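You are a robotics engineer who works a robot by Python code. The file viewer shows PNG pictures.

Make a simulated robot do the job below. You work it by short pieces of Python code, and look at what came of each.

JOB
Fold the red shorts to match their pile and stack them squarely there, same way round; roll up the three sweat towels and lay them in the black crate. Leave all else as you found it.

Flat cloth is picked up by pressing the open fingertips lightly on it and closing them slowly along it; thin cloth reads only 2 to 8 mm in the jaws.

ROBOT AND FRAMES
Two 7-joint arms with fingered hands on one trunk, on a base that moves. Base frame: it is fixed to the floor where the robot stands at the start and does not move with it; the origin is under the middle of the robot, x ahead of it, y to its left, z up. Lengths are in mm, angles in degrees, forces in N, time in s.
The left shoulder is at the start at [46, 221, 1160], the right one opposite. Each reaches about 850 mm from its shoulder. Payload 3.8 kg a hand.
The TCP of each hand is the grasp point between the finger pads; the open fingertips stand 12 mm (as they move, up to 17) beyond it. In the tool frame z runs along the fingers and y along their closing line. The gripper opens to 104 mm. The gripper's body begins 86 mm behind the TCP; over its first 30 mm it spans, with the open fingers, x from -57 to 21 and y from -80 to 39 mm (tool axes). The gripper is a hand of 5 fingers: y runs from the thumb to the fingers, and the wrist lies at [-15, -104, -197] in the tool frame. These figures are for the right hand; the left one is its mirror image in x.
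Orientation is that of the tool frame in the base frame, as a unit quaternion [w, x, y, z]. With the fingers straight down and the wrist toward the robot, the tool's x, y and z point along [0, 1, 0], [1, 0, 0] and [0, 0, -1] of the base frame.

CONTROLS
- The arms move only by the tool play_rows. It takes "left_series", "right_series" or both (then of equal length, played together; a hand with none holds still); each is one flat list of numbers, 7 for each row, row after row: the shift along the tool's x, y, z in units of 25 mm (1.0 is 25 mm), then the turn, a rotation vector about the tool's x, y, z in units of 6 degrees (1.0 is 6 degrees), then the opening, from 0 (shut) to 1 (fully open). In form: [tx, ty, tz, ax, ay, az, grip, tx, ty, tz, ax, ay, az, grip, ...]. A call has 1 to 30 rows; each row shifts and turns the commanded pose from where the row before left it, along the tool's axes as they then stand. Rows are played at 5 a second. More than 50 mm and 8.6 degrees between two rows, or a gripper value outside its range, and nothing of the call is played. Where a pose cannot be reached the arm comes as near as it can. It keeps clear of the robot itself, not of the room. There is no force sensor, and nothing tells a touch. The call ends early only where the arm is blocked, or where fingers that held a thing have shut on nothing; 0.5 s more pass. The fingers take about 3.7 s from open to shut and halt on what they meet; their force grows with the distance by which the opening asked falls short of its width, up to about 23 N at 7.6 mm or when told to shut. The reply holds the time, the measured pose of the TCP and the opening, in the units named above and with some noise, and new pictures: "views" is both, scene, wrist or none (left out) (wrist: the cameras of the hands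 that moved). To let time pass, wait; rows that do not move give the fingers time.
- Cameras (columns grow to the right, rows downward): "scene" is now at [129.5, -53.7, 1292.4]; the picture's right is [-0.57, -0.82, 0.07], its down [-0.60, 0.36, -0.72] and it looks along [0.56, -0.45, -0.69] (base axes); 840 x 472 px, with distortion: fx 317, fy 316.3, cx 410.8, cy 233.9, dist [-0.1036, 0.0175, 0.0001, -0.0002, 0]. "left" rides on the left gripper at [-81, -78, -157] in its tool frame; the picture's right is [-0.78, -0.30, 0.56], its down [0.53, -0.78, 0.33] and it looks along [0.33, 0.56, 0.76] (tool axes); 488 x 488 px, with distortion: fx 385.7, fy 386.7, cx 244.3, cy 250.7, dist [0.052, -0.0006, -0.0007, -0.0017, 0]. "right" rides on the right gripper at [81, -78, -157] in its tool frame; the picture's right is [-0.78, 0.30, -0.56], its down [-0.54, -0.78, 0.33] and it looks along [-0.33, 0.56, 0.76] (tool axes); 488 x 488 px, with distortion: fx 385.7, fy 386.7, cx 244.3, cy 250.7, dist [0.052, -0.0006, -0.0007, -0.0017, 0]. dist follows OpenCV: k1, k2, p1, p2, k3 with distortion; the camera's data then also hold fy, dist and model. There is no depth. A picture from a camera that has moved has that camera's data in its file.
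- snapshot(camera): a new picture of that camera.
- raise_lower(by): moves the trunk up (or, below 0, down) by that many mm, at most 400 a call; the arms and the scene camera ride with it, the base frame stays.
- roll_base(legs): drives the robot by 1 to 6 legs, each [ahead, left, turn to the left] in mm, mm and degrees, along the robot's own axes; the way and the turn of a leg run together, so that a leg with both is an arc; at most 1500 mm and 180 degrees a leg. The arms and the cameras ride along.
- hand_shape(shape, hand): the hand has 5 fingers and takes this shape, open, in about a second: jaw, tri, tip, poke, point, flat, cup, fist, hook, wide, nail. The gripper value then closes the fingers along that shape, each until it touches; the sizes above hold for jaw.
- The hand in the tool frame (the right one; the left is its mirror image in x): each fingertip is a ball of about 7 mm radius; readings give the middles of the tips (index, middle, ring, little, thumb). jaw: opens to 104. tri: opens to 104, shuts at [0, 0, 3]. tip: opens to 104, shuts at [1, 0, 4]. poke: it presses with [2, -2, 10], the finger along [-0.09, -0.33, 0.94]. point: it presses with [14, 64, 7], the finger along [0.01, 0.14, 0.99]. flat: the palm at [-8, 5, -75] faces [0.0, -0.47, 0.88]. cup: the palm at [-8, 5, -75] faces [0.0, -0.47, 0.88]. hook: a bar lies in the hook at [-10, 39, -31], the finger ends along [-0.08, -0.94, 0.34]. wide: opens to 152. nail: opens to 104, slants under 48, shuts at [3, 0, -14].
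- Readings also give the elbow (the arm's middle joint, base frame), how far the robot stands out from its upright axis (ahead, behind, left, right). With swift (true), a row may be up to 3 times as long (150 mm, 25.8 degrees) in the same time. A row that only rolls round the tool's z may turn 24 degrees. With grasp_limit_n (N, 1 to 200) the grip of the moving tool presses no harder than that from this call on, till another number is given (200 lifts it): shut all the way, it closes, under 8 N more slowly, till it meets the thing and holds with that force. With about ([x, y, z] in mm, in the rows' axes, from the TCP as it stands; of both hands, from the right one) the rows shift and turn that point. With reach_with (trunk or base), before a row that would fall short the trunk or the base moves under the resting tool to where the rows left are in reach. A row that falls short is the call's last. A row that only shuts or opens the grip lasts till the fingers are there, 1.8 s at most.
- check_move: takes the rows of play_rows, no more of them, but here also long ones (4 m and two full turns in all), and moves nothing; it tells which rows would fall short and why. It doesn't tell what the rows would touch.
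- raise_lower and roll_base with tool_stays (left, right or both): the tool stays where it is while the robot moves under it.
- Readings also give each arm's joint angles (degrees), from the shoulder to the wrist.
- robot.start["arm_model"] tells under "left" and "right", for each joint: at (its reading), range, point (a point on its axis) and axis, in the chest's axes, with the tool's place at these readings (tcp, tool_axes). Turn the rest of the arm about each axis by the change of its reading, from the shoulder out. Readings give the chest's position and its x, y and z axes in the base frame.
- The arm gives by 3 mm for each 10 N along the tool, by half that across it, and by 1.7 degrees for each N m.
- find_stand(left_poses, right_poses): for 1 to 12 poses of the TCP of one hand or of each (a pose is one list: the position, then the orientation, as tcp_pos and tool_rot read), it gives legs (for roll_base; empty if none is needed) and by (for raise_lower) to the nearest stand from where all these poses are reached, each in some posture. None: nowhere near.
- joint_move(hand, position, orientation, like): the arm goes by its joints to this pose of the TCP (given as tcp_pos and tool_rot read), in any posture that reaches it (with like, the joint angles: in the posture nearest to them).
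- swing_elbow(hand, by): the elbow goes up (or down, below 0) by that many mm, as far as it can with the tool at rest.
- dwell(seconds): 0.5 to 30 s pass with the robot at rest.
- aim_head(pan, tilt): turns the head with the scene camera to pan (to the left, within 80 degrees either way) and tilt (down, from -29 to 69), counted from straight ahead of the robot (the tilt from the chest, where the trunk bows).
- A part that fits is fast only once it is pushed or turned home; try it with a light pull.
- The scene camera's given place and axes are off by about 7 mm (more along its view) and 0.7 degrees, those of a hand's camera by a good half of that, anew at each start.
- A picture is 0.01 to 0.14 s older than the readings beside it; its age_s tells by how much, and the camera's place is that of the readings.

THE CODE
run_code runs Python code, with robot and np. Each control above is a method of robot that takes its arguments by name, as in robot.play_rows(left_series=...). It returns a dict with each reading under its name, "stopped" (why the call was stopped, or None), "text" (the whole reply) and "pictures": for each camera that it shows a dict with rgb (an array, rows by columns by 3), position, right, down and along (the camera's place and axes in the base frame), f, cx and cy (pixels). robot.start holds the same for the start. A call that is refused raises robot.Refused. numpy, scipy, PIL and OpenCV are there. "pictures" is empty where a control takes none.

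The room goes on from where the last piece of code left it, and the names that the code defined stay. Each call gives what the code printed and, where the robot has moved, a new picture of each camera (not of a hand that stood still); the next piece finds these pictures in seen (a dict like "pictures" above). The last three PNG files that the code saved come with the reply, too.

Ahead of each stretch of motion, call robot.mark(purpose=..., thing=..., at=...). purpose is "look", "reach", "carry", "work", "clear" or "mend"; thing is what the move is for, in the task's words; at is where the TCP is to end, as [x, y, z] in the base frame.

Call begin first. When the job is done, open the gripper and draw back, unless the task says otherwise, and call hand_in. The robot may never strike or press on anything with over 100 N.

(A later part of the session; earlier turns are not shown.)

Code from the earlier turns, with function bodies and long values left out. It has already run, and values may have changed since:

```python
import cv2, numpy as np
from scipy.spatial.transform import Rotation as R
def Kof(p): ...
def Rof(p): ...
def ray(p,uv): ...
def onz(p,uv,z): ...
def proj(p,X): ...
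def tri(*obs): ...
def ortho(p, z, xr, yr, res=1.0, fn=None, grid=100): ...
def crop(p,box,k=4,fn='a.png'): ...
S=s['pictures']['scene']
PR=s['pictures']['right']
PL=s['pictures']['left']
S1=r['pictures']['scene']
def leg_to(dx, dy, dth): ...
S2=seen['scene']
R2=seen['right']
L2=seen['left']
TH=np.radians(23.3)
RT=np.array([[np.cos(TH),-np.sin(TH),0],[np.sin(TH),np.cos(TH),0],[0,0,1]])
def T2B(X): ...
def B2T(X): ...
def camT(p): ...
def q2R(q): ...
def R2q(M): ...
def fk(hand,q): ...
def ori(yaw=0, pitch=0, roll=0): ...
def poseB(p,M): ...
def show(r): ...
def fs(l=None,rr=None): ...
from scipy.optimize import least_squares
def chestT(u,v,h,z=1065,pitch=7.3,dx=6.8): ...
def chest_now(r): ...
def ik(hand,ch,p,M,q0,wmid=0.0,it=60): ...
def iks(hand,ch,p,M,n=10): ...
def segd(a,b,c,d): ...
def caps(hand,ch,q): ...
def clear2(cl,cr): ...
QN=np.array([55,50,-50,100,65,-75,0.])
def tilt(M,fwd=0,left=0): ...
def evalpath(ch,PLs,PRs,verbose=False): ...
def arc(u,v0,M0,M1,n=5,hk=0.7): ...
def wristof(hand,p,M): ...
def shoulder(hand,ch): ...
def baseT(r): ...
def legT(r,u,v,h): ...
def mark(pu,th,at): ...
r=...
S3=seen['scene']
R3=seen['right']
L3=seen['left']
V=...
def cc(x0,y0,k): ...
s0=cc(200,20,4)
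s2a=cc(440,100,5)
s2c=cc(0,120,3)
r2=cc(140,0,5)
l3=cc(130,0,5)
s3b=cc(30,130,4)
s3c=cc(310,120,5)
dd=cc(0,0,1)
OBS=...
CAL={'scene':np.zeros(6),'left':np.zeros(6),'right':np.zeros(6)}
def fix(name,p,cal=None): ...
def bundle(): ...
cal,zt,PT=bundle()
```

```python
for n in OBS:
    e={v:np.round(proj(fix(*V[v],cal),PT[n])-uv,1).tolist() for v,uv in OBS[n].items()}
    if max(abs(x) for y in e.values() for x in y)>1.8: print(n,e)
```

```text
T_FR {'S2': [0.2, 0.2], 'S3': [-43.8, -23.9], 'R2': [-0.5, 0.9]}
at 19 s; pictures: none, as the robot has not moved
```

```python
del OBS['T_FR']['S3']
cal,zt,PT=bundle(); CAL.update(cal); ZT=round(zt,1)
for n in PT: print(n,PT[n])
ortho(fix('scene',S3),ZT+4,(0,760),(-1750,-620),0.8,'a.png',50)
ortho(fix('left',L3),846,(300,720),(-1750,-1300),0.5,'b.png',50)
for by in (-50,-100,-150): pass
print(fs([poseB([600,-740,815],tilt(ori(-75),12))],[poseB([190,-855,815],ori(75))]))
```

```text
rms 0.504605520908147 zt 805.0762969480012
scene [1.22, -6.73, -1.77, 0.46, -0.07, 0.59]
left [-0.38, -0.69, 2.23, 0.18, 0.12, -0.55]
right [-3.87, 2.19, -0.45, 0.56, -0.44, -0.4]
crFLt [  272.2 -1333.2   874.3]
crFRt [  298.3 -1639.8   873.6]
crNRt [   39.8 -1655.4   878.5]
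crNLt [   16.9 -1353.9   874.7]
T_crNLb [   15.7 -1355.9   805.1]
T_crFLb [  273.4 -1333.3   805.1]
T_NR [   -9.5 -1798.8   805. ]
T_FR [  718.1 -1809.    805.2]
T_FL [728.3 -13.  804.9]
crotch [  446.9 -1027.4   810. ]
seamT [  216.7 -1026.9   810.9]
wR [  154.7 -1219.9   816.3]
wL [ 157.3 -828.   813.7]
hemL [ 633.7 -715.1  817. ]
hemR [  638.8 -1347.4   810.2]
pWL [  646.4 -1376.8   846.1]
pWR [  640.6 -1563.6   847.3]
pNLt [  378.6 -1375.2   848.8]
pNRt [  372.9 -1647.8   846.3]
pNLb [  384.5 -1367.2   814. ]
pNRb [  371.9 -1644.5   808.3]
pHem [  557.8 -1683.2   838. ]
puNL [ 303.8 -406.7  809.6]
puNR [ 314.  -655.3  808.7]
teNR [ 302.6 -343.9  809.4]
teNL [318.8 -96.8 805.3]
ye [  18.4 -294.4  810.1]
([[-75.0, 225.0, 0.0], [0.0, 0.0, -15.0]], -100.0)
at 19 s; pictures: scene, a.png, b.png
```

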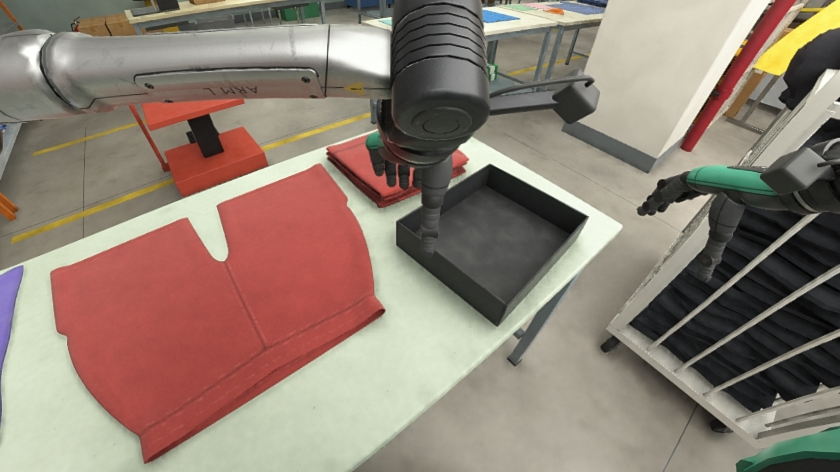

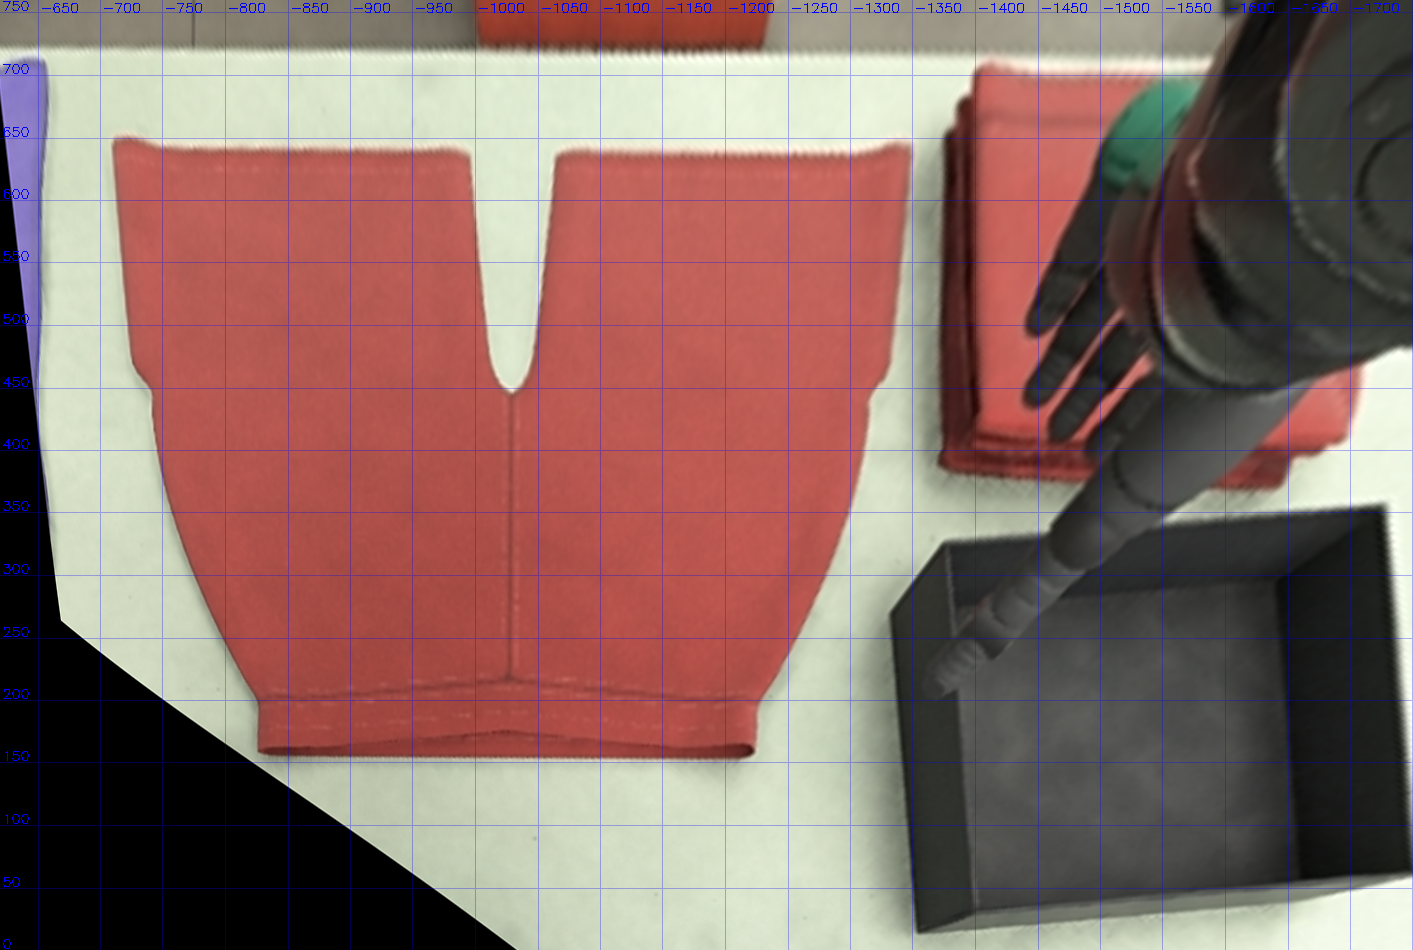

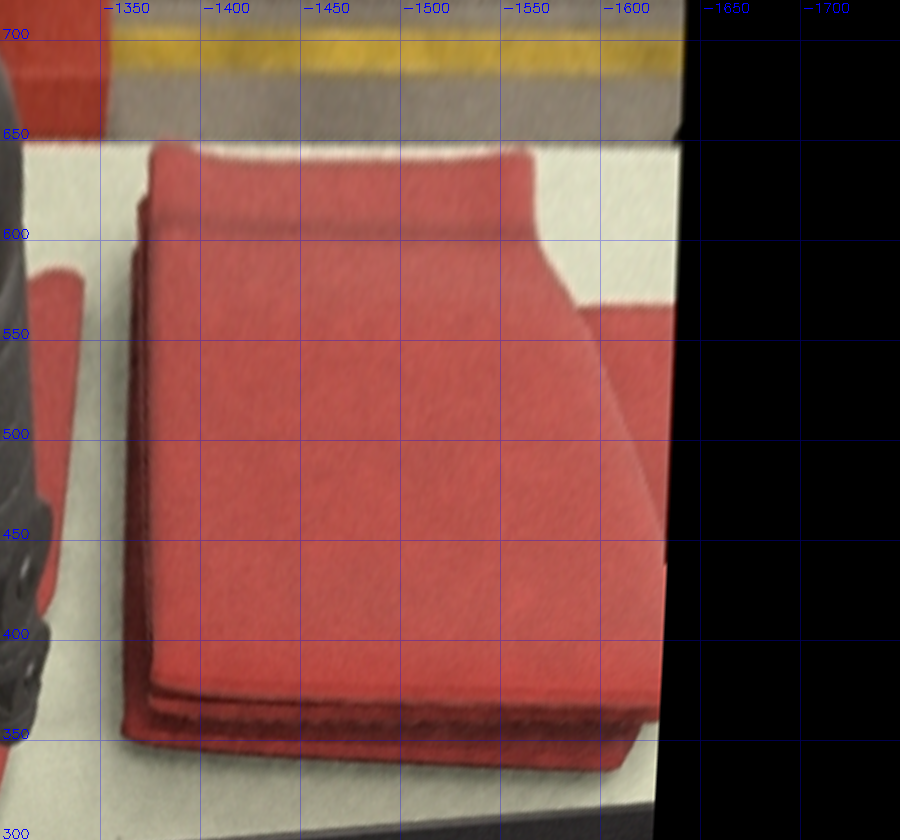

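```python
from scipy.interpolate import PchipInterpolator
from scipy.spatial.transform import RotationSpline, Slerp
CMD={}; GR={'left':1.0,'right':1.0}
def meas(r,h): return B2T(r[h+'_tcp_pos']), RT.T@q2R(r[h+'_tool_rot'])
def sync(r,hands=('left','right')):
    for h in hands: CMD[h]=meas(r,h)
def dense(W,step=38,astep=6.5,ease=True,n=None):
    # W: hand -> list of (p,M,gap mm); the same count for each hand; None keeps the value before
    K={}
    for h,ws in W.items():
        k=[(np.array(CMD[h][0],float),CMD[h][1],GR[h]*104)]
        for w in ws: k.append((k[-1][0] if w[0] is None else np.array(w[0],float),k[-1][1] if len(w)<2 or w[1] is None else w[1],k[-1][2] if len(w)<3 or w[2] is None else w[2]))
        K[h]=k
    m=len(next(iter(K.values()))); d=np.zeros(m-1)
    for k in K.values():
        for i in range(m-1):
            d[i]=max(d[i],np.linalg.norm(k[i+1][0]-k[i][0])/step,np.degrees(R.from_matrix(k[i+1][1]@k[i][1].T).magnitude())/astep,abs(k[i+1][2]-k[i][2])/5.5,0.05)
    T=np.r_[0,np.cumsum(d)]; N=n or int(np.ceil(T[-1]+(1.5 if ease else 0)))
    while True:
        w=np.ones(N)
        if ease and N>=3: w[0]=w[-1]=0.45
        if ease and N>=6: w[1]=w[-2]=0.8
        t=np.clip(np.cumsum(w)/w.sum()*T[-1],0,T[-1]); out={}; ok=True
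        for h,k in K.items():
            P=PchipInterpolator(T,np.array([x[0] for x in k]))(t); Ms=Slerp(T,R.from_matrix([x[1] for x in k]))(t).as_matrix(); G=np.interp(t,T,[x[2] for x in k])
            out[h]=list(zip(P,Ms,G))
            PP=np.vstack([k[0][0],P]); MM=[k[0][1]]+list(Ms)
            if np.linalg.norm(np.diff(PP,axis=0),axis=1).max()>49 or max(np.degrees(R.from_matrix(a.T@b).magnitude()) for a,b in zip(MM,MM[1:]))>8.4: ok=False
        if ok: return out
        N+=1
def torows(h,seq,start=None):
    p,M=start or CMD[h]; rows=[]
    for P,Mn,g in seq:
        rows+=list(M.T@(P-p)/25)+list(np.degrees(R.from_matrix(M.T@Mn).as_rotvec())/6)+[float(np.clip(g/104,0,1))]; p,M=P,Mn
    return [float(x) for x in rows]
def chk(D):
    N=len(next(iter(D.values()))); idx=np.unique(np.round(np.linspace(0,N-1,min(N,30))).astype(int))
    t=robot.check_move(**{h+'_series':torows(h,[D[h][i] for i in idx]) for h in D})['text']; print('check',N,'rows:',t); return t
def play(D,quiet=False,**kw):
    global r
    N=len(next(iter(D.values()))); nc=int(np.ceil(N/30)); sz=int(np.ceil(N/nc))
    for i in range(0,N,sz):
        r=robot.play_rows(**{h+'_series':torows(h,D[h][i:i+sz]) for h in D},**kw)
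        for h in D:
            x=D[h][i:i+sz][-1]; CMD[h]=(x[0],x[1]); GR[h]=x[2]/104
        if r['stopped']:
            print('STOPPED',r['stopped']); sync(r,D.keys()); break
    if not quiet: rep(r,D.keys())
    return r
def rep(r,hands=('left','right')):
    for h in hands:
        p,M=meas(r,h); print(h,p,'dev',p-CMD[h][0],'ang',round(np.degrees(R.from_matrix(M@CMD[h][1].T).magnitude()),1),'gap',r[h+'_finger_gap'],'q',np.round(r[h+'_joint angles']).astype(int).tolist(),'elb',B2T(r[h+'_elbow']).round(),'tips',[r[h+'_fingertips'][i] for i in (0,1,4)])
    print('t',r['time_s'],'chest z',r['chest position'][2])
def go(L=None,Rr=None,step=38,astep=6.5,ease=True,n=None,check=False,quiet=False,**kw):
    W={}
    if L: W['left']=L
    if Rr: W['right']=Rr
    D=dense(W,step,astep,ease,n)
    if check: return chk(D)
    return play(D,quiet,**kw)
def jmove(h,p,M,seed=None):
    global r
    q,e,el,w=ik(h,chest_now(r),p,M,QN if seed is None else seed,0.2); print('ik',q,round(e,1),el)
    pb=poseB(p,M); r=robot.joint_move(hand=h,position=pb[:3],orientation=pb[3:],like=[float(x) for x in q]); sync(r); print(r['stopped']); rep(r,[h]); return r
mark('reach','red shorts',[595,-745,825])
r=robot.raise_lower(by=-100); show(r); sync(r); print(r['stands out'])
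ML0=tilt(ori(-75),12); MR0=ori(75)
ch=chest_now(r)
print(ik('left',ch,[595,-745,900],ML0,QN,0.2)); print(ik('left',ch,[595,-745,820],ML0,QN,0.2)); print(ik('right',ch,[185,-860,900],MR0,QN,0.2))
```

```text
left [  121.4 -1253.4   946.4] gap 103.7 z [   0.7   -1.  -100. ] y [ 85.6 -51.7   1.2] q [120.3, 16.5, -84.7, 118.1, -109.8, 98.7, -80.6] elb [ 245.5 -928.9 1125. ]
right [  -99.5 -1512.9   919.2] gap 103.7 z [   0.8   -1.  -100. ] y [ 85.9 -51.3   1.2] q [68.4, 135.4, -52.6, 138.9, 105.1, -40.3, 13.7] elb [ -486.6 -1324.5  1175.9]
base [-208.  -976.6] -31.7 chest [ -168.5 -1000.   1057.4] pitch 15.2 trunk [-137.0, 319.0] t 21.3 stopped None
[500.0, 370.0, 350.0, 510.0]
(array([ 76.7,  65.7, -24.4,  45.1,  89.1, -86.7, -76.1]), np.float64(4.0628165835395616e-13), array([ 224.5, -674.5, 1008.3]), array([ 541.6, -640.1, 1090.3]))
(array([ 62. ,  62.9, -14.9,  45.4,  88.9, -80.5, -80.8]), np.float64(7.495886076161276e-13), array([ 216.4, -675.1,  972.3]), array([ 541.6, -640.2, 1010.3]))
(array([ 99.8, -16.1, -78.3,  87.1,  86.9, -65.9,  -4.7]), np.float64(2.6498239493349135e-13), array([   38.4, -1257.4,  1027.6]), array([ 172.4, -964.8, 1097.3]))
at 21 s; pictures: scene, right, left
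```

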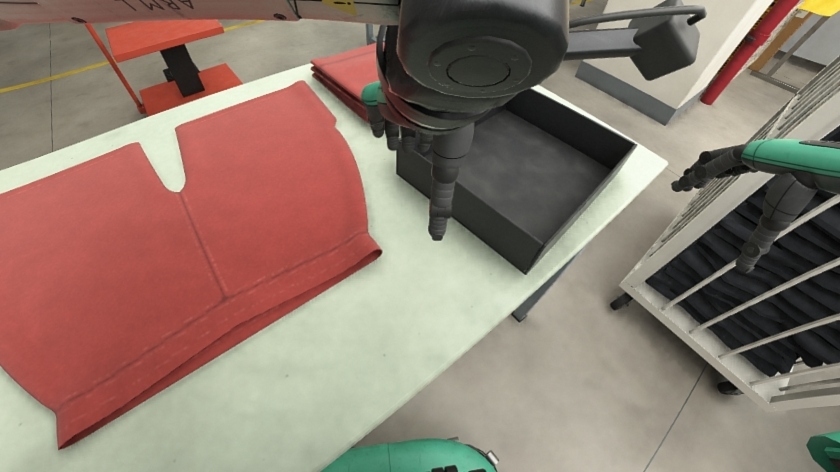

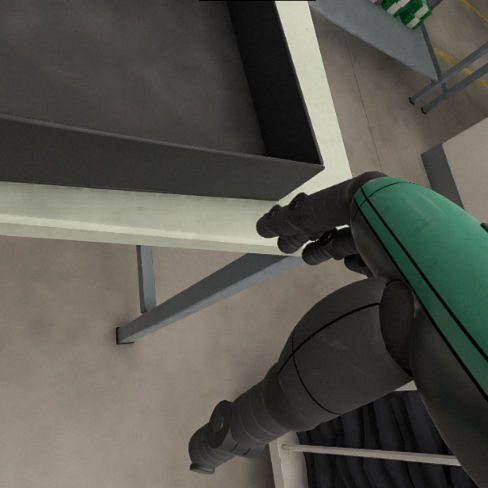

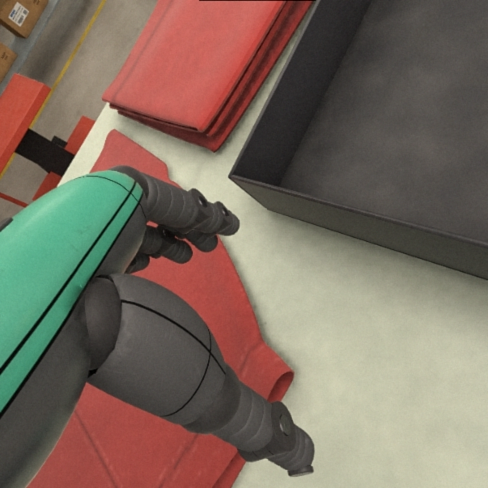

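```python
def preview(h,p,M,seed=None):
    ch=chest_now(r); q1,e,el,w=ik(h,ch,p,M,QN if seed is None else seed,0.2); q0=np.array(r[h+'_joint angles'])
    for t in np.linspace(0,1,9):
        P,Mm,pts,_=fk(h,q0+(q1-q0)*t); print(round(t,2),ch[1]@P+ch[0],'elb',ch[1]@pts[3]+ch[0],'z',(ch[1]@Mm)[:,2]*100)
preview('left',[595,-745,920],ML0); preview('right',[185,-860,920],MR0)
```

```text
0.0 [  121.7 -1253.1   946.5] elb [ 244.9 -928.4 1125.2] z [   0.7   -1.  -100. ]
0.12 [   66.5 -1295.3   991.2] elb [ 258.7 -900.5 1103.7] z [-63.5 -18.  -75.1]
0.25 [   87.  -1336.7  1131. ] elb [ 267.9 -870.5 1082.8] z [-89.2 -44.4  -8.4]
0.38 [  238.9 -1325.4  1285.3] elb [ 272.2 -838.8 1063.4] z [-54.4 -56.   62.5]
0.5 [  473.5 -1221.2  1347.3] elb [ 271.7 -806.  1046.4] z [ 18.3 -35.5  91.7]
0.62 [  671.3 -1047.5  1272.4] elb [ 266.5 -772.7 1032.7] z [78.8  6.6 61.2]
0.75 [ 744.1 -881.1 1113. ] elb [ 257.1 -739.6 1023.1] z [92.1 38.4 -6.6]
0.88 [ 696.7 -782.7  971.6] elb [ 243.9 -707.5 1018.1] z [ 62.8  34.9 -69.6]
1.0 [ 595.  -745.   919.9] elb [ 227.7 -677.3 1018.2] z [ 20.8   0.  -97.8]
0.0 [  -99.9 -1513.1   919.4] elb [ -487.4 -1324.2  1176.2] z [   0.7   -1.  -100. ]
0.12 [  -27.1 -1498.    904.4] elb [ -462.1 -1398.8  1119.4] z [  9.3   9.8 -99.1]
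0.25 [   51.  -1461.6   894.7] elb [ -406.  -1456.9  1066.9] z [ 13.   20.1 -97.1]
0.38 [  127.1 -1401.1   892.6] elb [ -326.  -1491.6  1026.2] z [ 12.2  28.  -95.2]
0.5 [  191.9 -1316.4   898.1] elb [ -232.7 -1498.2  1001.7] z [  8.   32.1 -94.4]
0.62 [  235.8 -1211.6   908.7] elb [ -138.2 -1474.9   994.6] z [  2.4  31.1 -95. ]
0.75 [  251.1 -1093.7   919.7] elb [  -54.8 -1423.1  1002.7] z [ -2.3  24.9 -96.8]
0.88 [ 234.  -972.9  925.2] elb [    6.9 -1347.7  1020.8] z [ -3.7  14.  -99. ]
1.0 [ 185. -860.  920.] elb [   39.2 -1256.4  1042.1] z [   0.    0. -100.]
at 21 s; pictures: none, as the robot has not moved
```

```python
mark('reach','red shorts, far hem corner',[595,-745,825])
jmove('left',[595,-745,920],ML0)
preview('right',[185,-880,1010],MR0)
```

```text
ik [ 81.6  65.6 -27.   44.   88.2 -88.5 -75.4] 0.0 [ 227.7 -677.3 1018.2]
None
left [ 595.3 -745.4  919.5] dev [0. 0. 0.] ang 0.0 gap 103.7 q [80, 65, -25, 45, 87, -89, -75] elb [ 228. -678. 1015.] tips [[-6.3, 58.2, 3.2], [11.2, 59.4, 3.6], [-0.2, -58.6, 2.2]]
t 27.5 chest z 1057.0
0.0 [  -99.  -1513.3   918.8] elb [ -486.3 -1324.8  1176. ] z [   0.5   -1.  -100. ]
0.12 [  -23.9 -1500.5   917.7] elb [ -462.9 -1397.8  1118.1] z [ 11.3   9.3 -98.9]
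0.25 [   55.6 -1467.5   925. ] elb [ -407.2 -1456.   1068. ] z [ 17.3  19.5 -96.6]
0.38 [  132.1 -1411.    941.5] elb [ -326.7 -1492.2  1033.8] z [ 18.2  27.9 -94.3]
0.5 [  196.4 -1330.4   965.3] elb [ -232.7 -1501.1  1019.4] z [ 15.   32.9 -93.3]
0.62 [  239.2 -1228.7   991.5] elb [ -138.1 -1480.   1024.5] z [  9.3  32.9 -94. ]
0.75 [  253.1 -1112.8  1012.9] elb [  -55.6 -1429.7  1044.5] z [  3.4  27.3 -96.1]
0.88 [ 234.6 -992.6 1021.3] elb [    4.4 -1354.7  1071.6] z [ -0.3  15.9 -98.7]
1.0 [ 185. -880. 1010.] elb [   34.9 -1262.7  1096.5] z [   0.   -0. -100.]
at 27 s; pictures: scene, left
```

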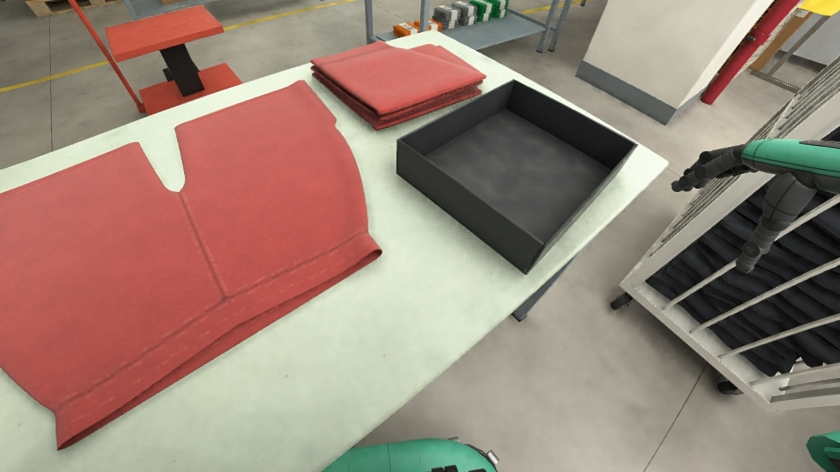

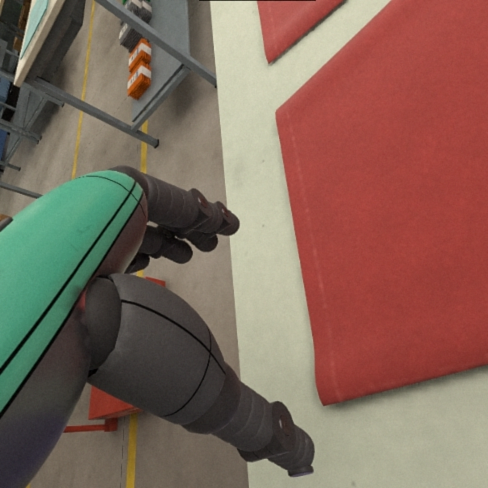

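```python
S4=seen['scene'];L4=seen['left']
mark('reach','red shorts, waist corner',[185,-860,825])
jmove('right',[185,-880,1000],MR0)
r=robot.aim_head(pan=28,tilt=35)
ortho(fix('left',L4),ZT+6,(480,740),(-1100,-640),0.5,'a.png',50)
ortho(fix('scene',S4),846,(300,720),(-1750,-1300),0.5,'b.png',50)
```

```text
ik [112.3 -14.7 -70.2  83.9  98.7 -71.7  -5.6] 0.0 [   35.5 -1264.5  1090.5]
None
right [ 184.8 -879.8  999.6] dev [0. 0. 0.] ang 0.0 gap 103.7 q [129, -11, -84, 84, 120, -57, -11] elb [   13. -1272.  1163.] tips [[6.4, 57.7, 3.0], [-10.8, 59.1, 3.9], [0.0, -58.6, 0.9]]
t 32.4 chest z 1057.3
at 34 s; pictures: scene, right, a.png, b.png
```

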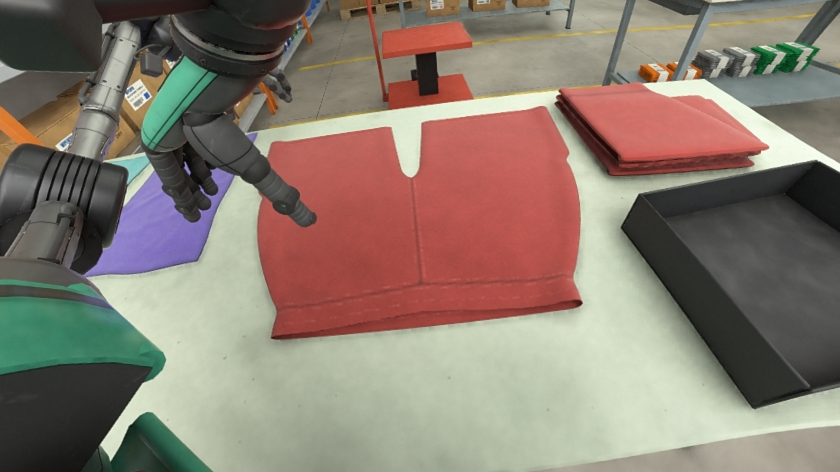

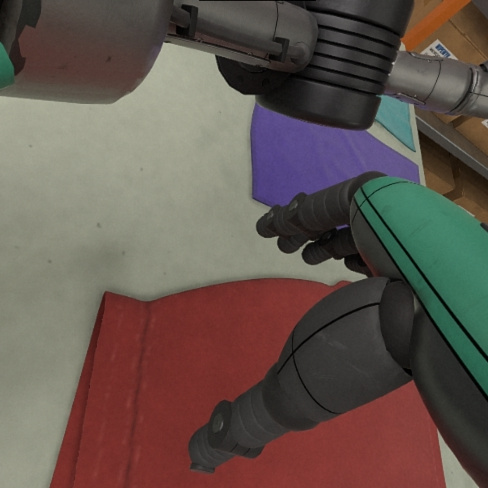

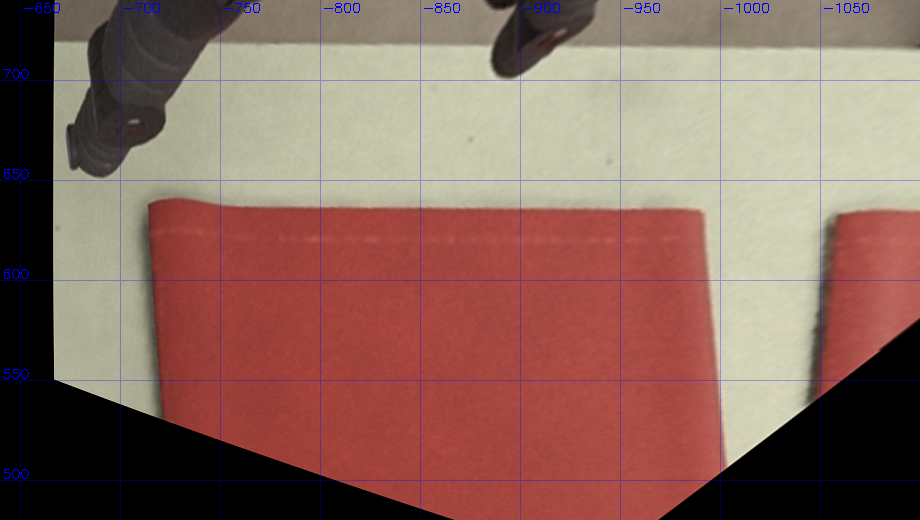

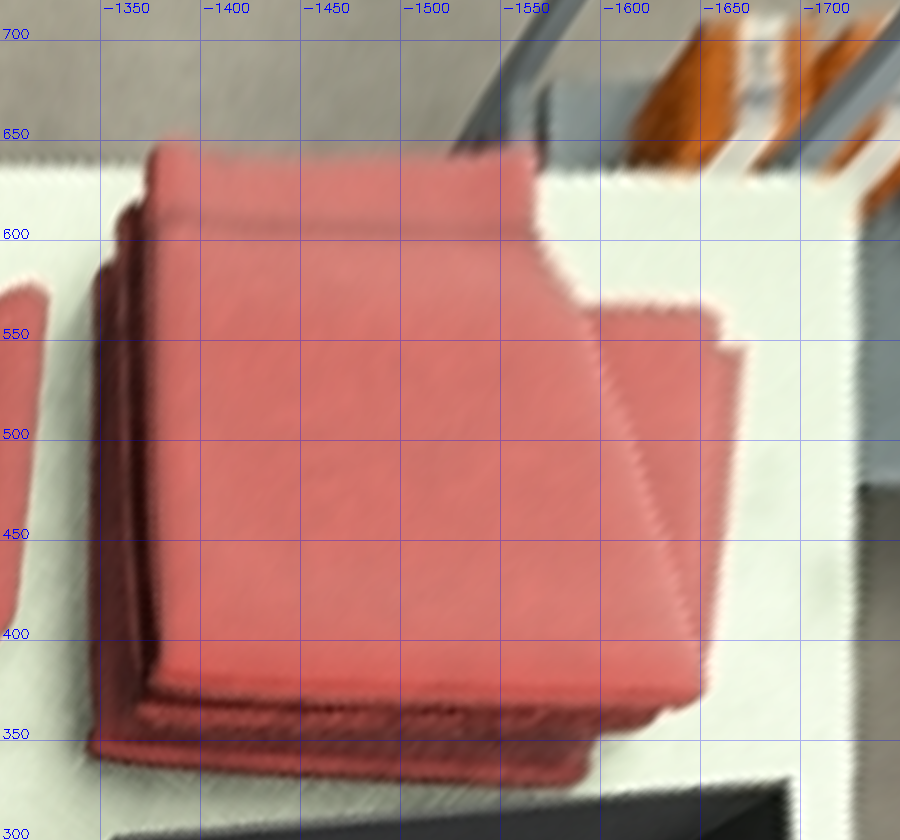

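```python
S5=seen['scene'];R5=seen['right']
print(onz(fix('right',R5),(105,292),815),onz(fix('right',R5),(150,301),812))
sync(r)
mark('reach','red shorts, left side seam',[603,-746,824])
go(L=[([603,-746,832],ML0,56)],Rr=[([190,-858,832],MR0,56)],step=25)
print(r['left_fingertips'],r['right_fingertips'])
```

```text
[ 156.3 -826.9  815. ] [ 198.6 -823.8  812. ]
left [ 602.5 -746.1  832.1] dev [-0.5 -0.1  0.1] ang 0.4 gap 55.4 q [70, 63, -23, 41, 91, -81, -82] elb [ 225. -682.  987.] tips [[-5.4, 35.4, 3.8], [11.0, 34.8, 4.1], [0.1, -35.2, 3.1]]
right [ 190.2 -858.8  831.7] dev [ 0.2 -0.8 -0.3] ang 0.4 gap 54.0 q [104, -15, -92, 86, 94, -51, -7] elb [   39. -1261.  1044.] tips [[6.5, 33.6, 3.9], [-11.2, 33.7, 3.9], [0.0, -34.8, 2.8]]
t 36.6 chest z 1058.0
[[-5.4, 35.4, 3.8], [11.0, 34.8, 4.1], [27.0, 36.0, 0.1], [43.6, 37.3, -11.8], [0.1, -35.2, 3.1]] [[6.5, 33.6, 3.9], [-11.2, 33.7, 3.9], [-26.9, 35.6, -0.2], [-43.0, 37.8, -12.2], [0.0, -34.8, 2.8]]
at 37 s; pictures: scene, right, left
```

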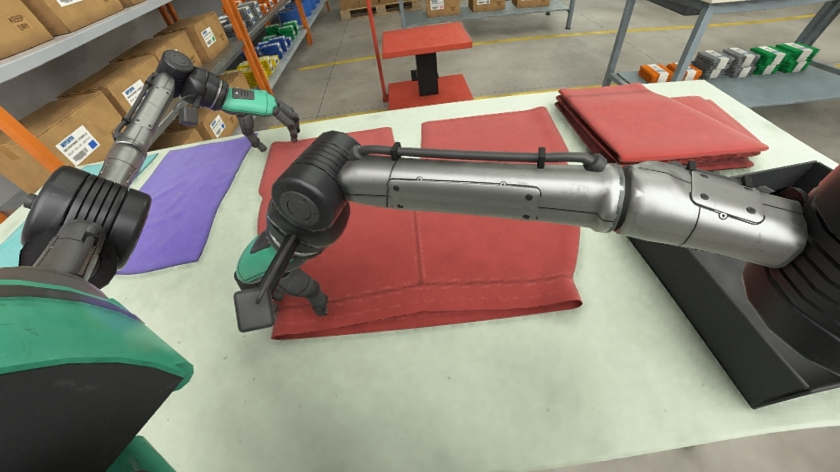

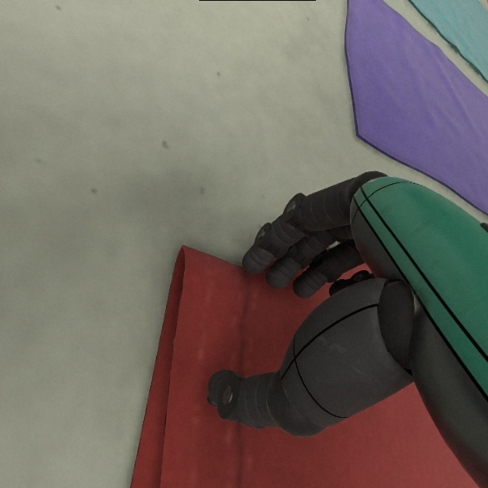

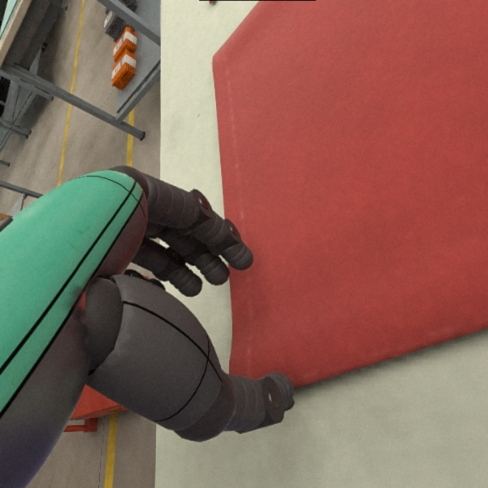

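```python
go(L=[([596,-746,816],ML0,56)],Rr=[([185,-855,816],MR0,56)],step=7)
print(r['left_fingertips'],r['right_fingertips'])
```

```text
left [ 595.6 -746.   817.1] dev [-0.4 -0.   1.1] ang 0.3 gap 55.8 q [63, 64, -21, 45, 94, -78, -81] elb [ 216. -672.  979.] tips [[-5.4, 35.4, 3.8], [11.0, 34.8, 4.1], [0.1, -35.2, 3.1]]
right [ 185.5 -855.6  818.2] dev [ 0.5 -0.6  2.2] ang 0.1 gap 55.8 q [100, -15, -92, 87, 89, -52, -5] elb [   38. -1260.  1024.] tips [[6.4, 35.5, 3.8], [-11.2, 33.7, 3.9], [-0.4, -36.5, 2.9]]
t 37.9 chest z 1058.4
[[-5.4, 35.4, 3.8], [11.0, 34.8, 4.1], [27.0, 36.0, 0.1], [43.7, 37.9, -12.9], [0.1, -35.2, 3.1]] [[6.4, 35.5, 3.8], [-11.2, 33.7, 3.9], [-26.9, 35.6, -0.2], [-43.0, 37.8, -12.2], [-0.4, -36.5, 2.9]]
at 38 s; pictures: scene, right, left
```

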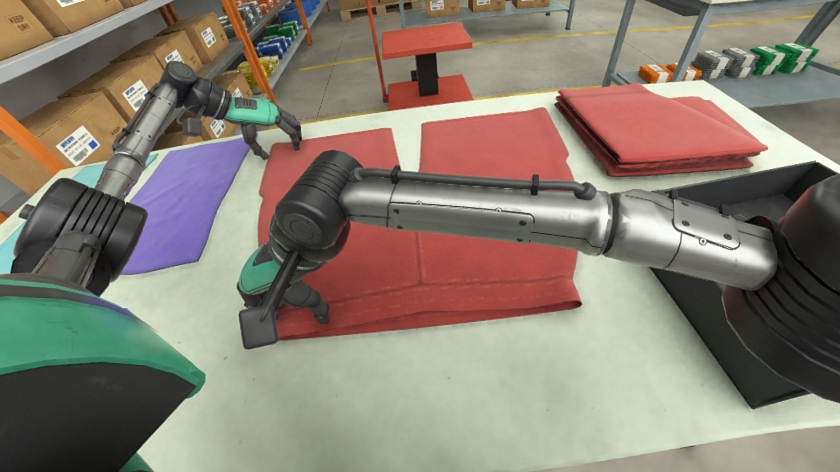

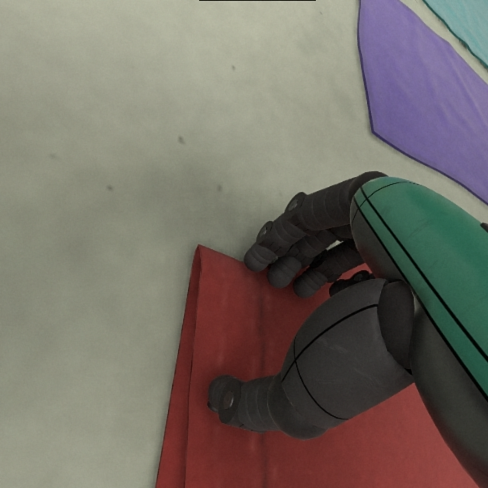

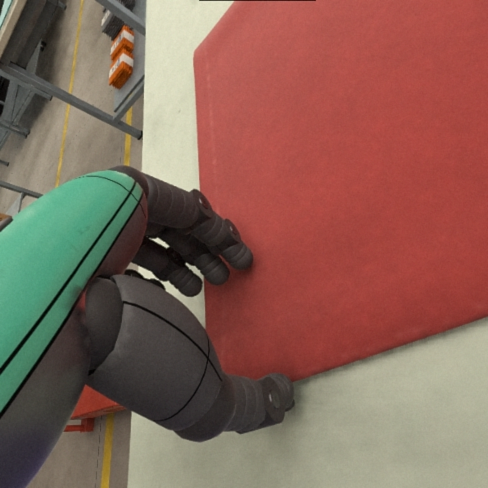

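```python
mark('work','red shorts, pinch the side seam',[602,-770,815])
pl=np.array([596,-746,814.5])+ML0[:,1]*24*[1,1,0]; pr=np.array([185,-855,815.5])-MR0[:,1]*24
go(L=[([596,-746,814.5],None,54),(pl,None,0)],Rr=[([185,-855,815.5],None,54),(pr,None,0)],ease=False,n=13)
print(r['left_fingertips'],r['right_fingertips'])
```

```text
left [ 600.5 -769.9  817.6] dev [-1.5 -0.7  3.1] ang 0.3 gap 0.0 q [65, 62, -22, 46, 92, -78, -79] elb [ 221. -681.  976.] tips [[-5.3, 4.9, 5.2], [11.6, 3.0, 4.3], [0.5, -6.2, 4.4]]
right [ 178.9 -877.5  817.8] dev [0.1 0.7 2.3] ang 0.2 gap 13.7 q [100, -11, -92, 92, 88, -52, -5] elb [   33. -1284.  1023.] tips [[5.6, 15.0, 4.3], [-11.2, 14.3, 2.5], [2.0, -0.9, -2.2]]
t 42.3 chest z 1058.4
[[-5.3, 4.9, 5.2], [11.6, 3.0, 4.3], [27.6, 1.9, 1.5], [42.7, 3.2, -11.8], [0.5, -6.2, 4.4]] [[5.6, 15.0, 4.3], [-11.2, 14.3, 2.5], [-26.9, 12.3, 1.0], [-42.6, 13.3, -11.4], [2.0, -0.9, -2.2]]
at 42 s; pictures: scene, right, left
```

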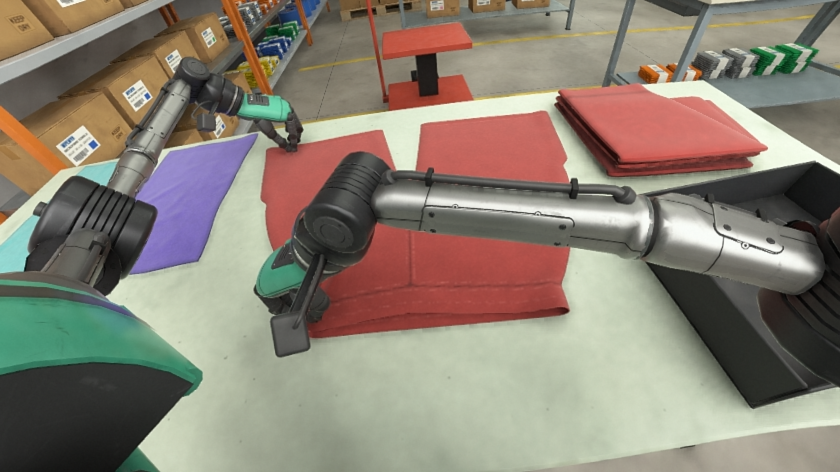

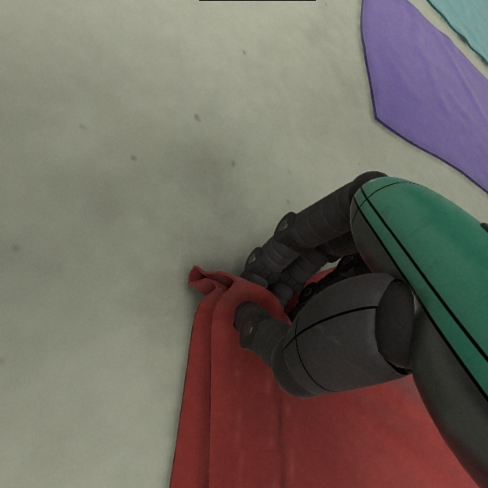

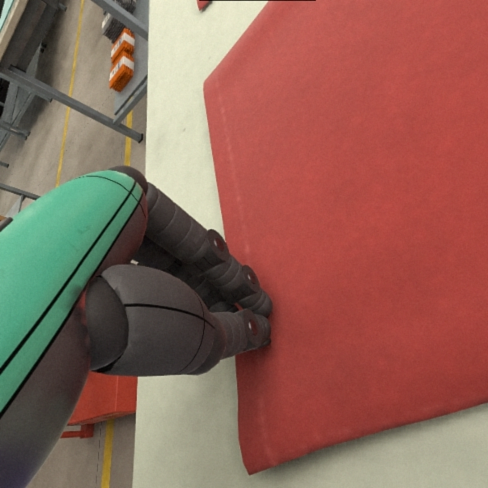

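```python
ortho(fix('left',seen['left']),ZT+4,(480,700),(-1060,-640),0.4,'a.png',50)
ortho(fix('scene',seen['scene']),ZT+4,(0,760),(-1450,-620),0.8,'b.png',50)
crop(seen['right'],(150,200,380,430),4,'c.png')
```

```text
at 42 s; pictures: a.png, b.png, c.png
```

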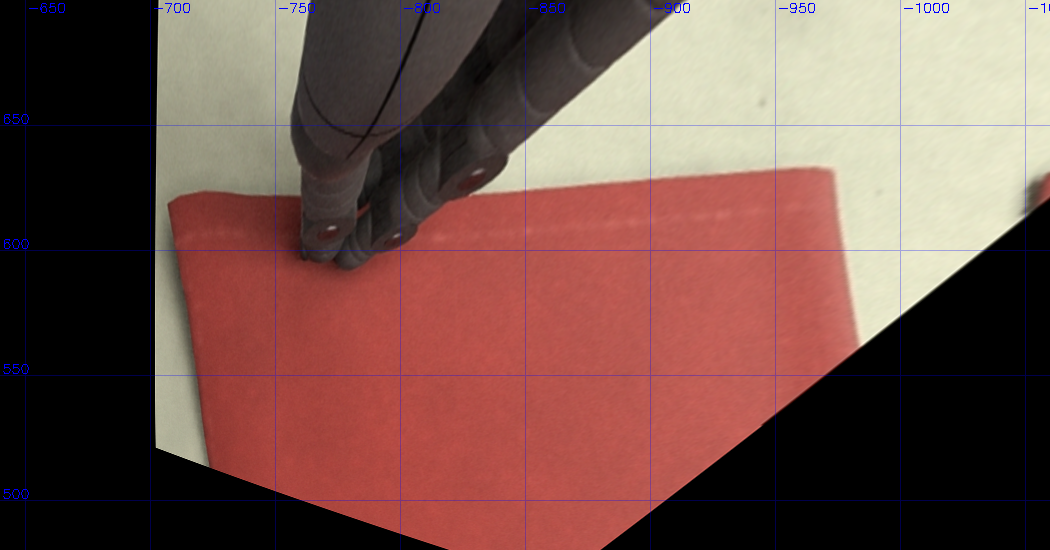

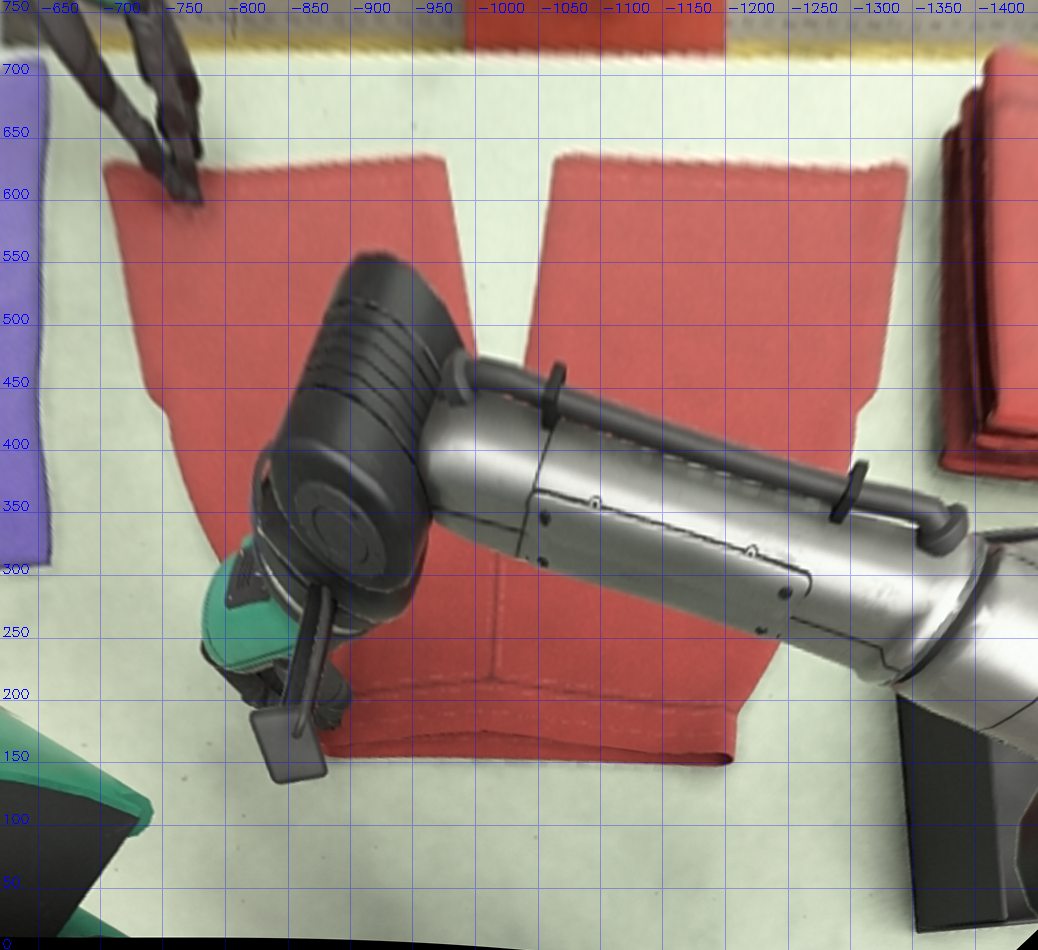

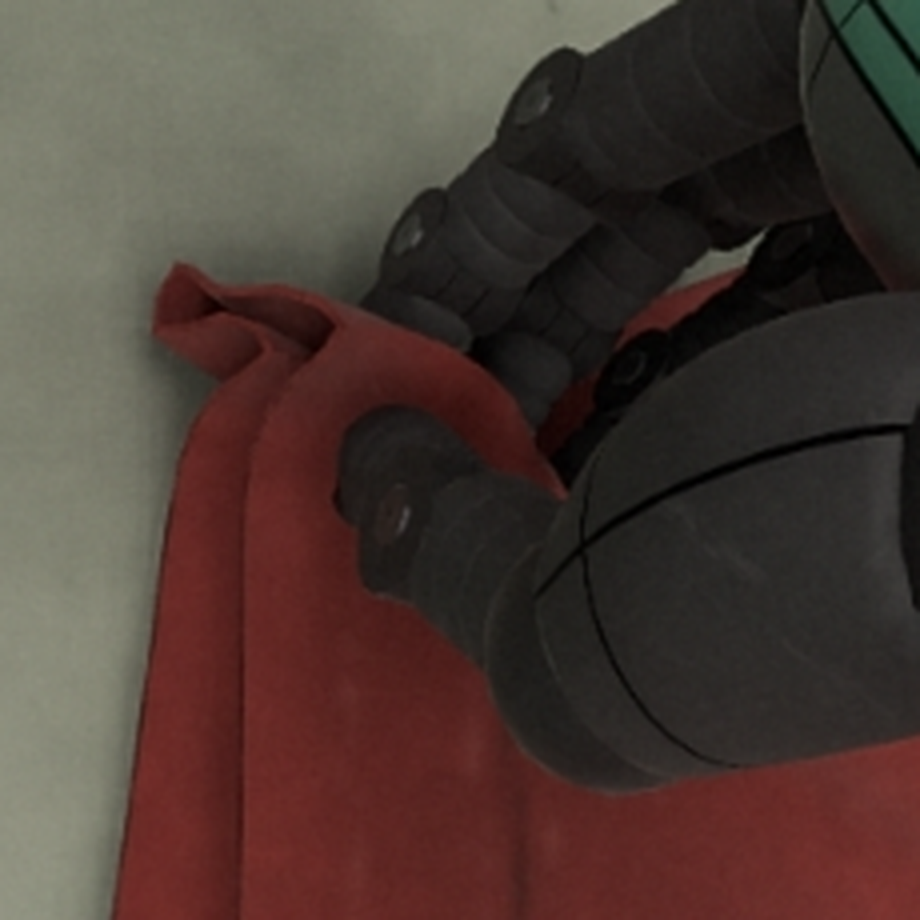

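```python
ML0=ori(-80,2.5)@R.from_euler('y',0,degrees=True).as_matrix()
ML0=R.from_rotvec(np.radians(8)*ori(-80)[:,1]).as_matrix()@ML0
print(ML0[:,2]*100,ML0[:,1]*100)
if ML0[0,2]<0: print('wrong sign')
else:
    mark('mend','red shorts, far hem corner',[583,-758,813])
    go(L=[([598,-768,828],None,8),([586,-759,828],ML0,60),([583,-758,812.5],ML0,66)],step=10)
    print(r['left_fingertips'])
```

```text
[ 14.5  -1.9 -98.9] [ 16.8 -98.5   4.3]
left [ 582.1 -759.2  816.8] dev [-0.9 -1.2  4.3] ang 0.2 gap 64.1 q [68, 62, -22, 42, 92, -85, -84] elb [ 225. -685.  981.] tips [[-6.0, 38.8, 4.3], [10.6, 40.0, 4.3], [2.1, -39.3, 3.5]]
t 45.6 chest z 1058.4
[[-6.0, 38.8, 4.3], [10.6, 40.0, 4.3], [29.0, 40.5, -0.2], [41.4, 40.1, -11.1], [2.1, -39.3, 3.5]]
at 46 s; pictures: scene, left
```

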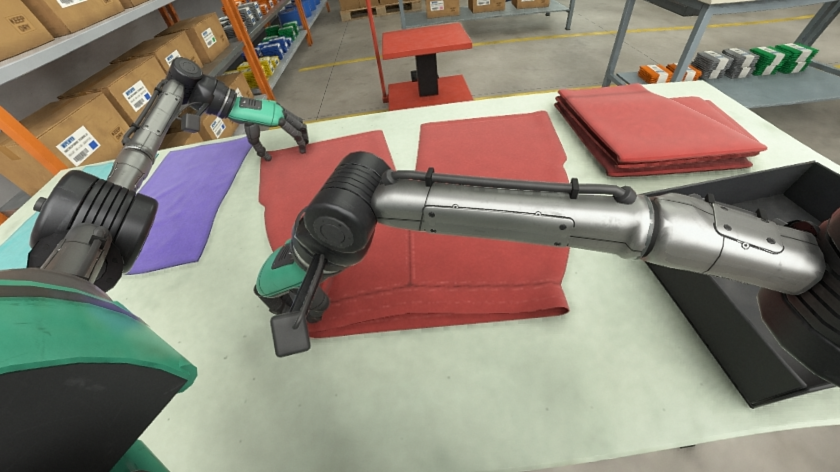

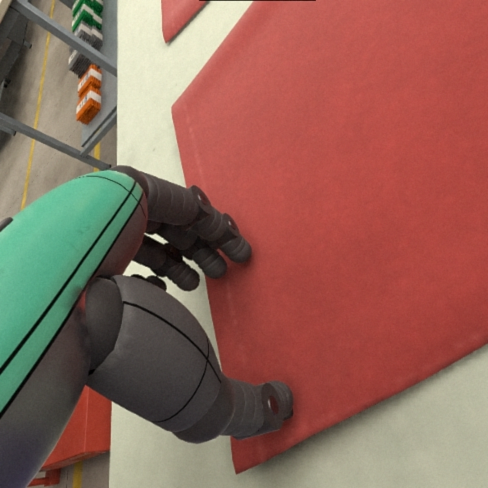

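```python
mark('work','red shorts, pinch the hem corner',[586,-775,814])
p=CMD['left'][0]
go(L=[(p+[0,0,0.7],None,50),(p+[3,-16,0.7],None,0)],ease=False,n=14)
print(r['left_fingertips'])
```

```text
left [ 584.5 -773.8  816.2] dev [-1.5  0.2  3. ] ang 0.5 gap 12.2 q [69, 60, -23, 42, 91, -85, -83] elb [ 228. -692.  979.] tips [[-6.7, 13.0, 2.6], [10.3, 12.9, 2.9], [-0.9, -1.6, -1.2]]
t 50.8 chest z 1058.3
[[-6.7, 13.0, 2.6], [10.3, 12.9, 2.9], [28.5, 8.7, -0.4], [42.1, 10.8, -12.5], [-0.9, -1.6, -1.2]]
at 51 s; pictures: scene, left
```

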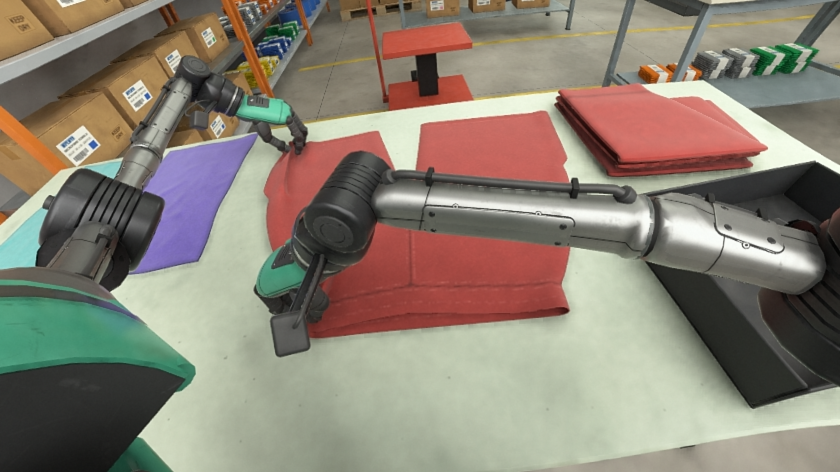

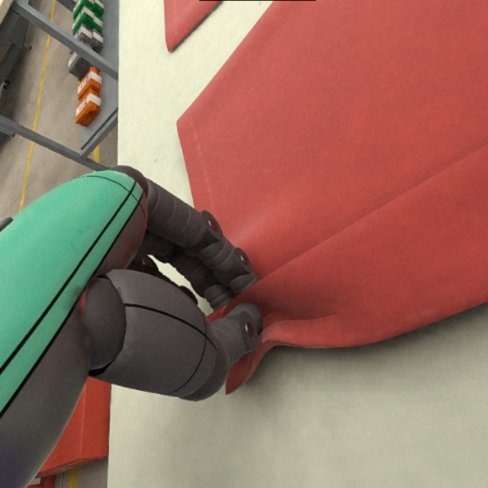

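```python
mark('work','red shorts, fold leg on leg',[587,-1250,835])
ML1=tilt(ML0,3,8); MR1=tilt(MR0,0,15)
Lw=[([586,-790,860],None),([586,-845,935],None),([586,-935,970],ML1)]
Rw=[([179,-882,845],None),([179,-902,880],None),([179,-938,900],MR1)]
go(L=Lw,Rr=Rw,step=25,check=True)
go(L=Lw,Rr=Rw,step=25)
```

```text
check 12 rows: every row is in reach
left fingertips at the last pose, as now bent (base frame): [[1265.0, -878.0, 967.0], [1277.0, -870.0, 970.0], [1290.0, -858.0, 977.0], [1301.0, -854.0, 991.0], [1261.0, -864.0, 973.0]]
right fingertips at the last pose, as now bent (base frame): [[881.0, -1014.0, 901.0], [898.0, -1013.0, 899.0], [916.0, -1016.0, 900.0], [932.0, -1014.0, 912.0], [888.0, -1029.0, 902.0]]
left [ 586.  -934.3  971.4] dev [0.  0.7 1.4] ang 0.5 gap 5.0 q [93, 48, -35, 54, 74, -92, -56] elb [ 264. -762. 1029.] tips [[-7.8, 13.4, 4.1], [10.7, 10.8, 3.9], [-2.2, -0.4, -0.6]]
right [ 180.  -938.7  900.3] dev [ 1.  -0.7  0.3] ang 0.2 gap 9.4 q [99, 7, -82, 103, 102, -49, -16] elb [   -4. -1368.  1021.] tips [[7.2, 16.7, 4.1], [-10.9, 14.7, 5.2], [2.6, -0.2, -1.3]]
t 54.0 chest z 1058.0
at 54 s; pictures: scene, right, left
```

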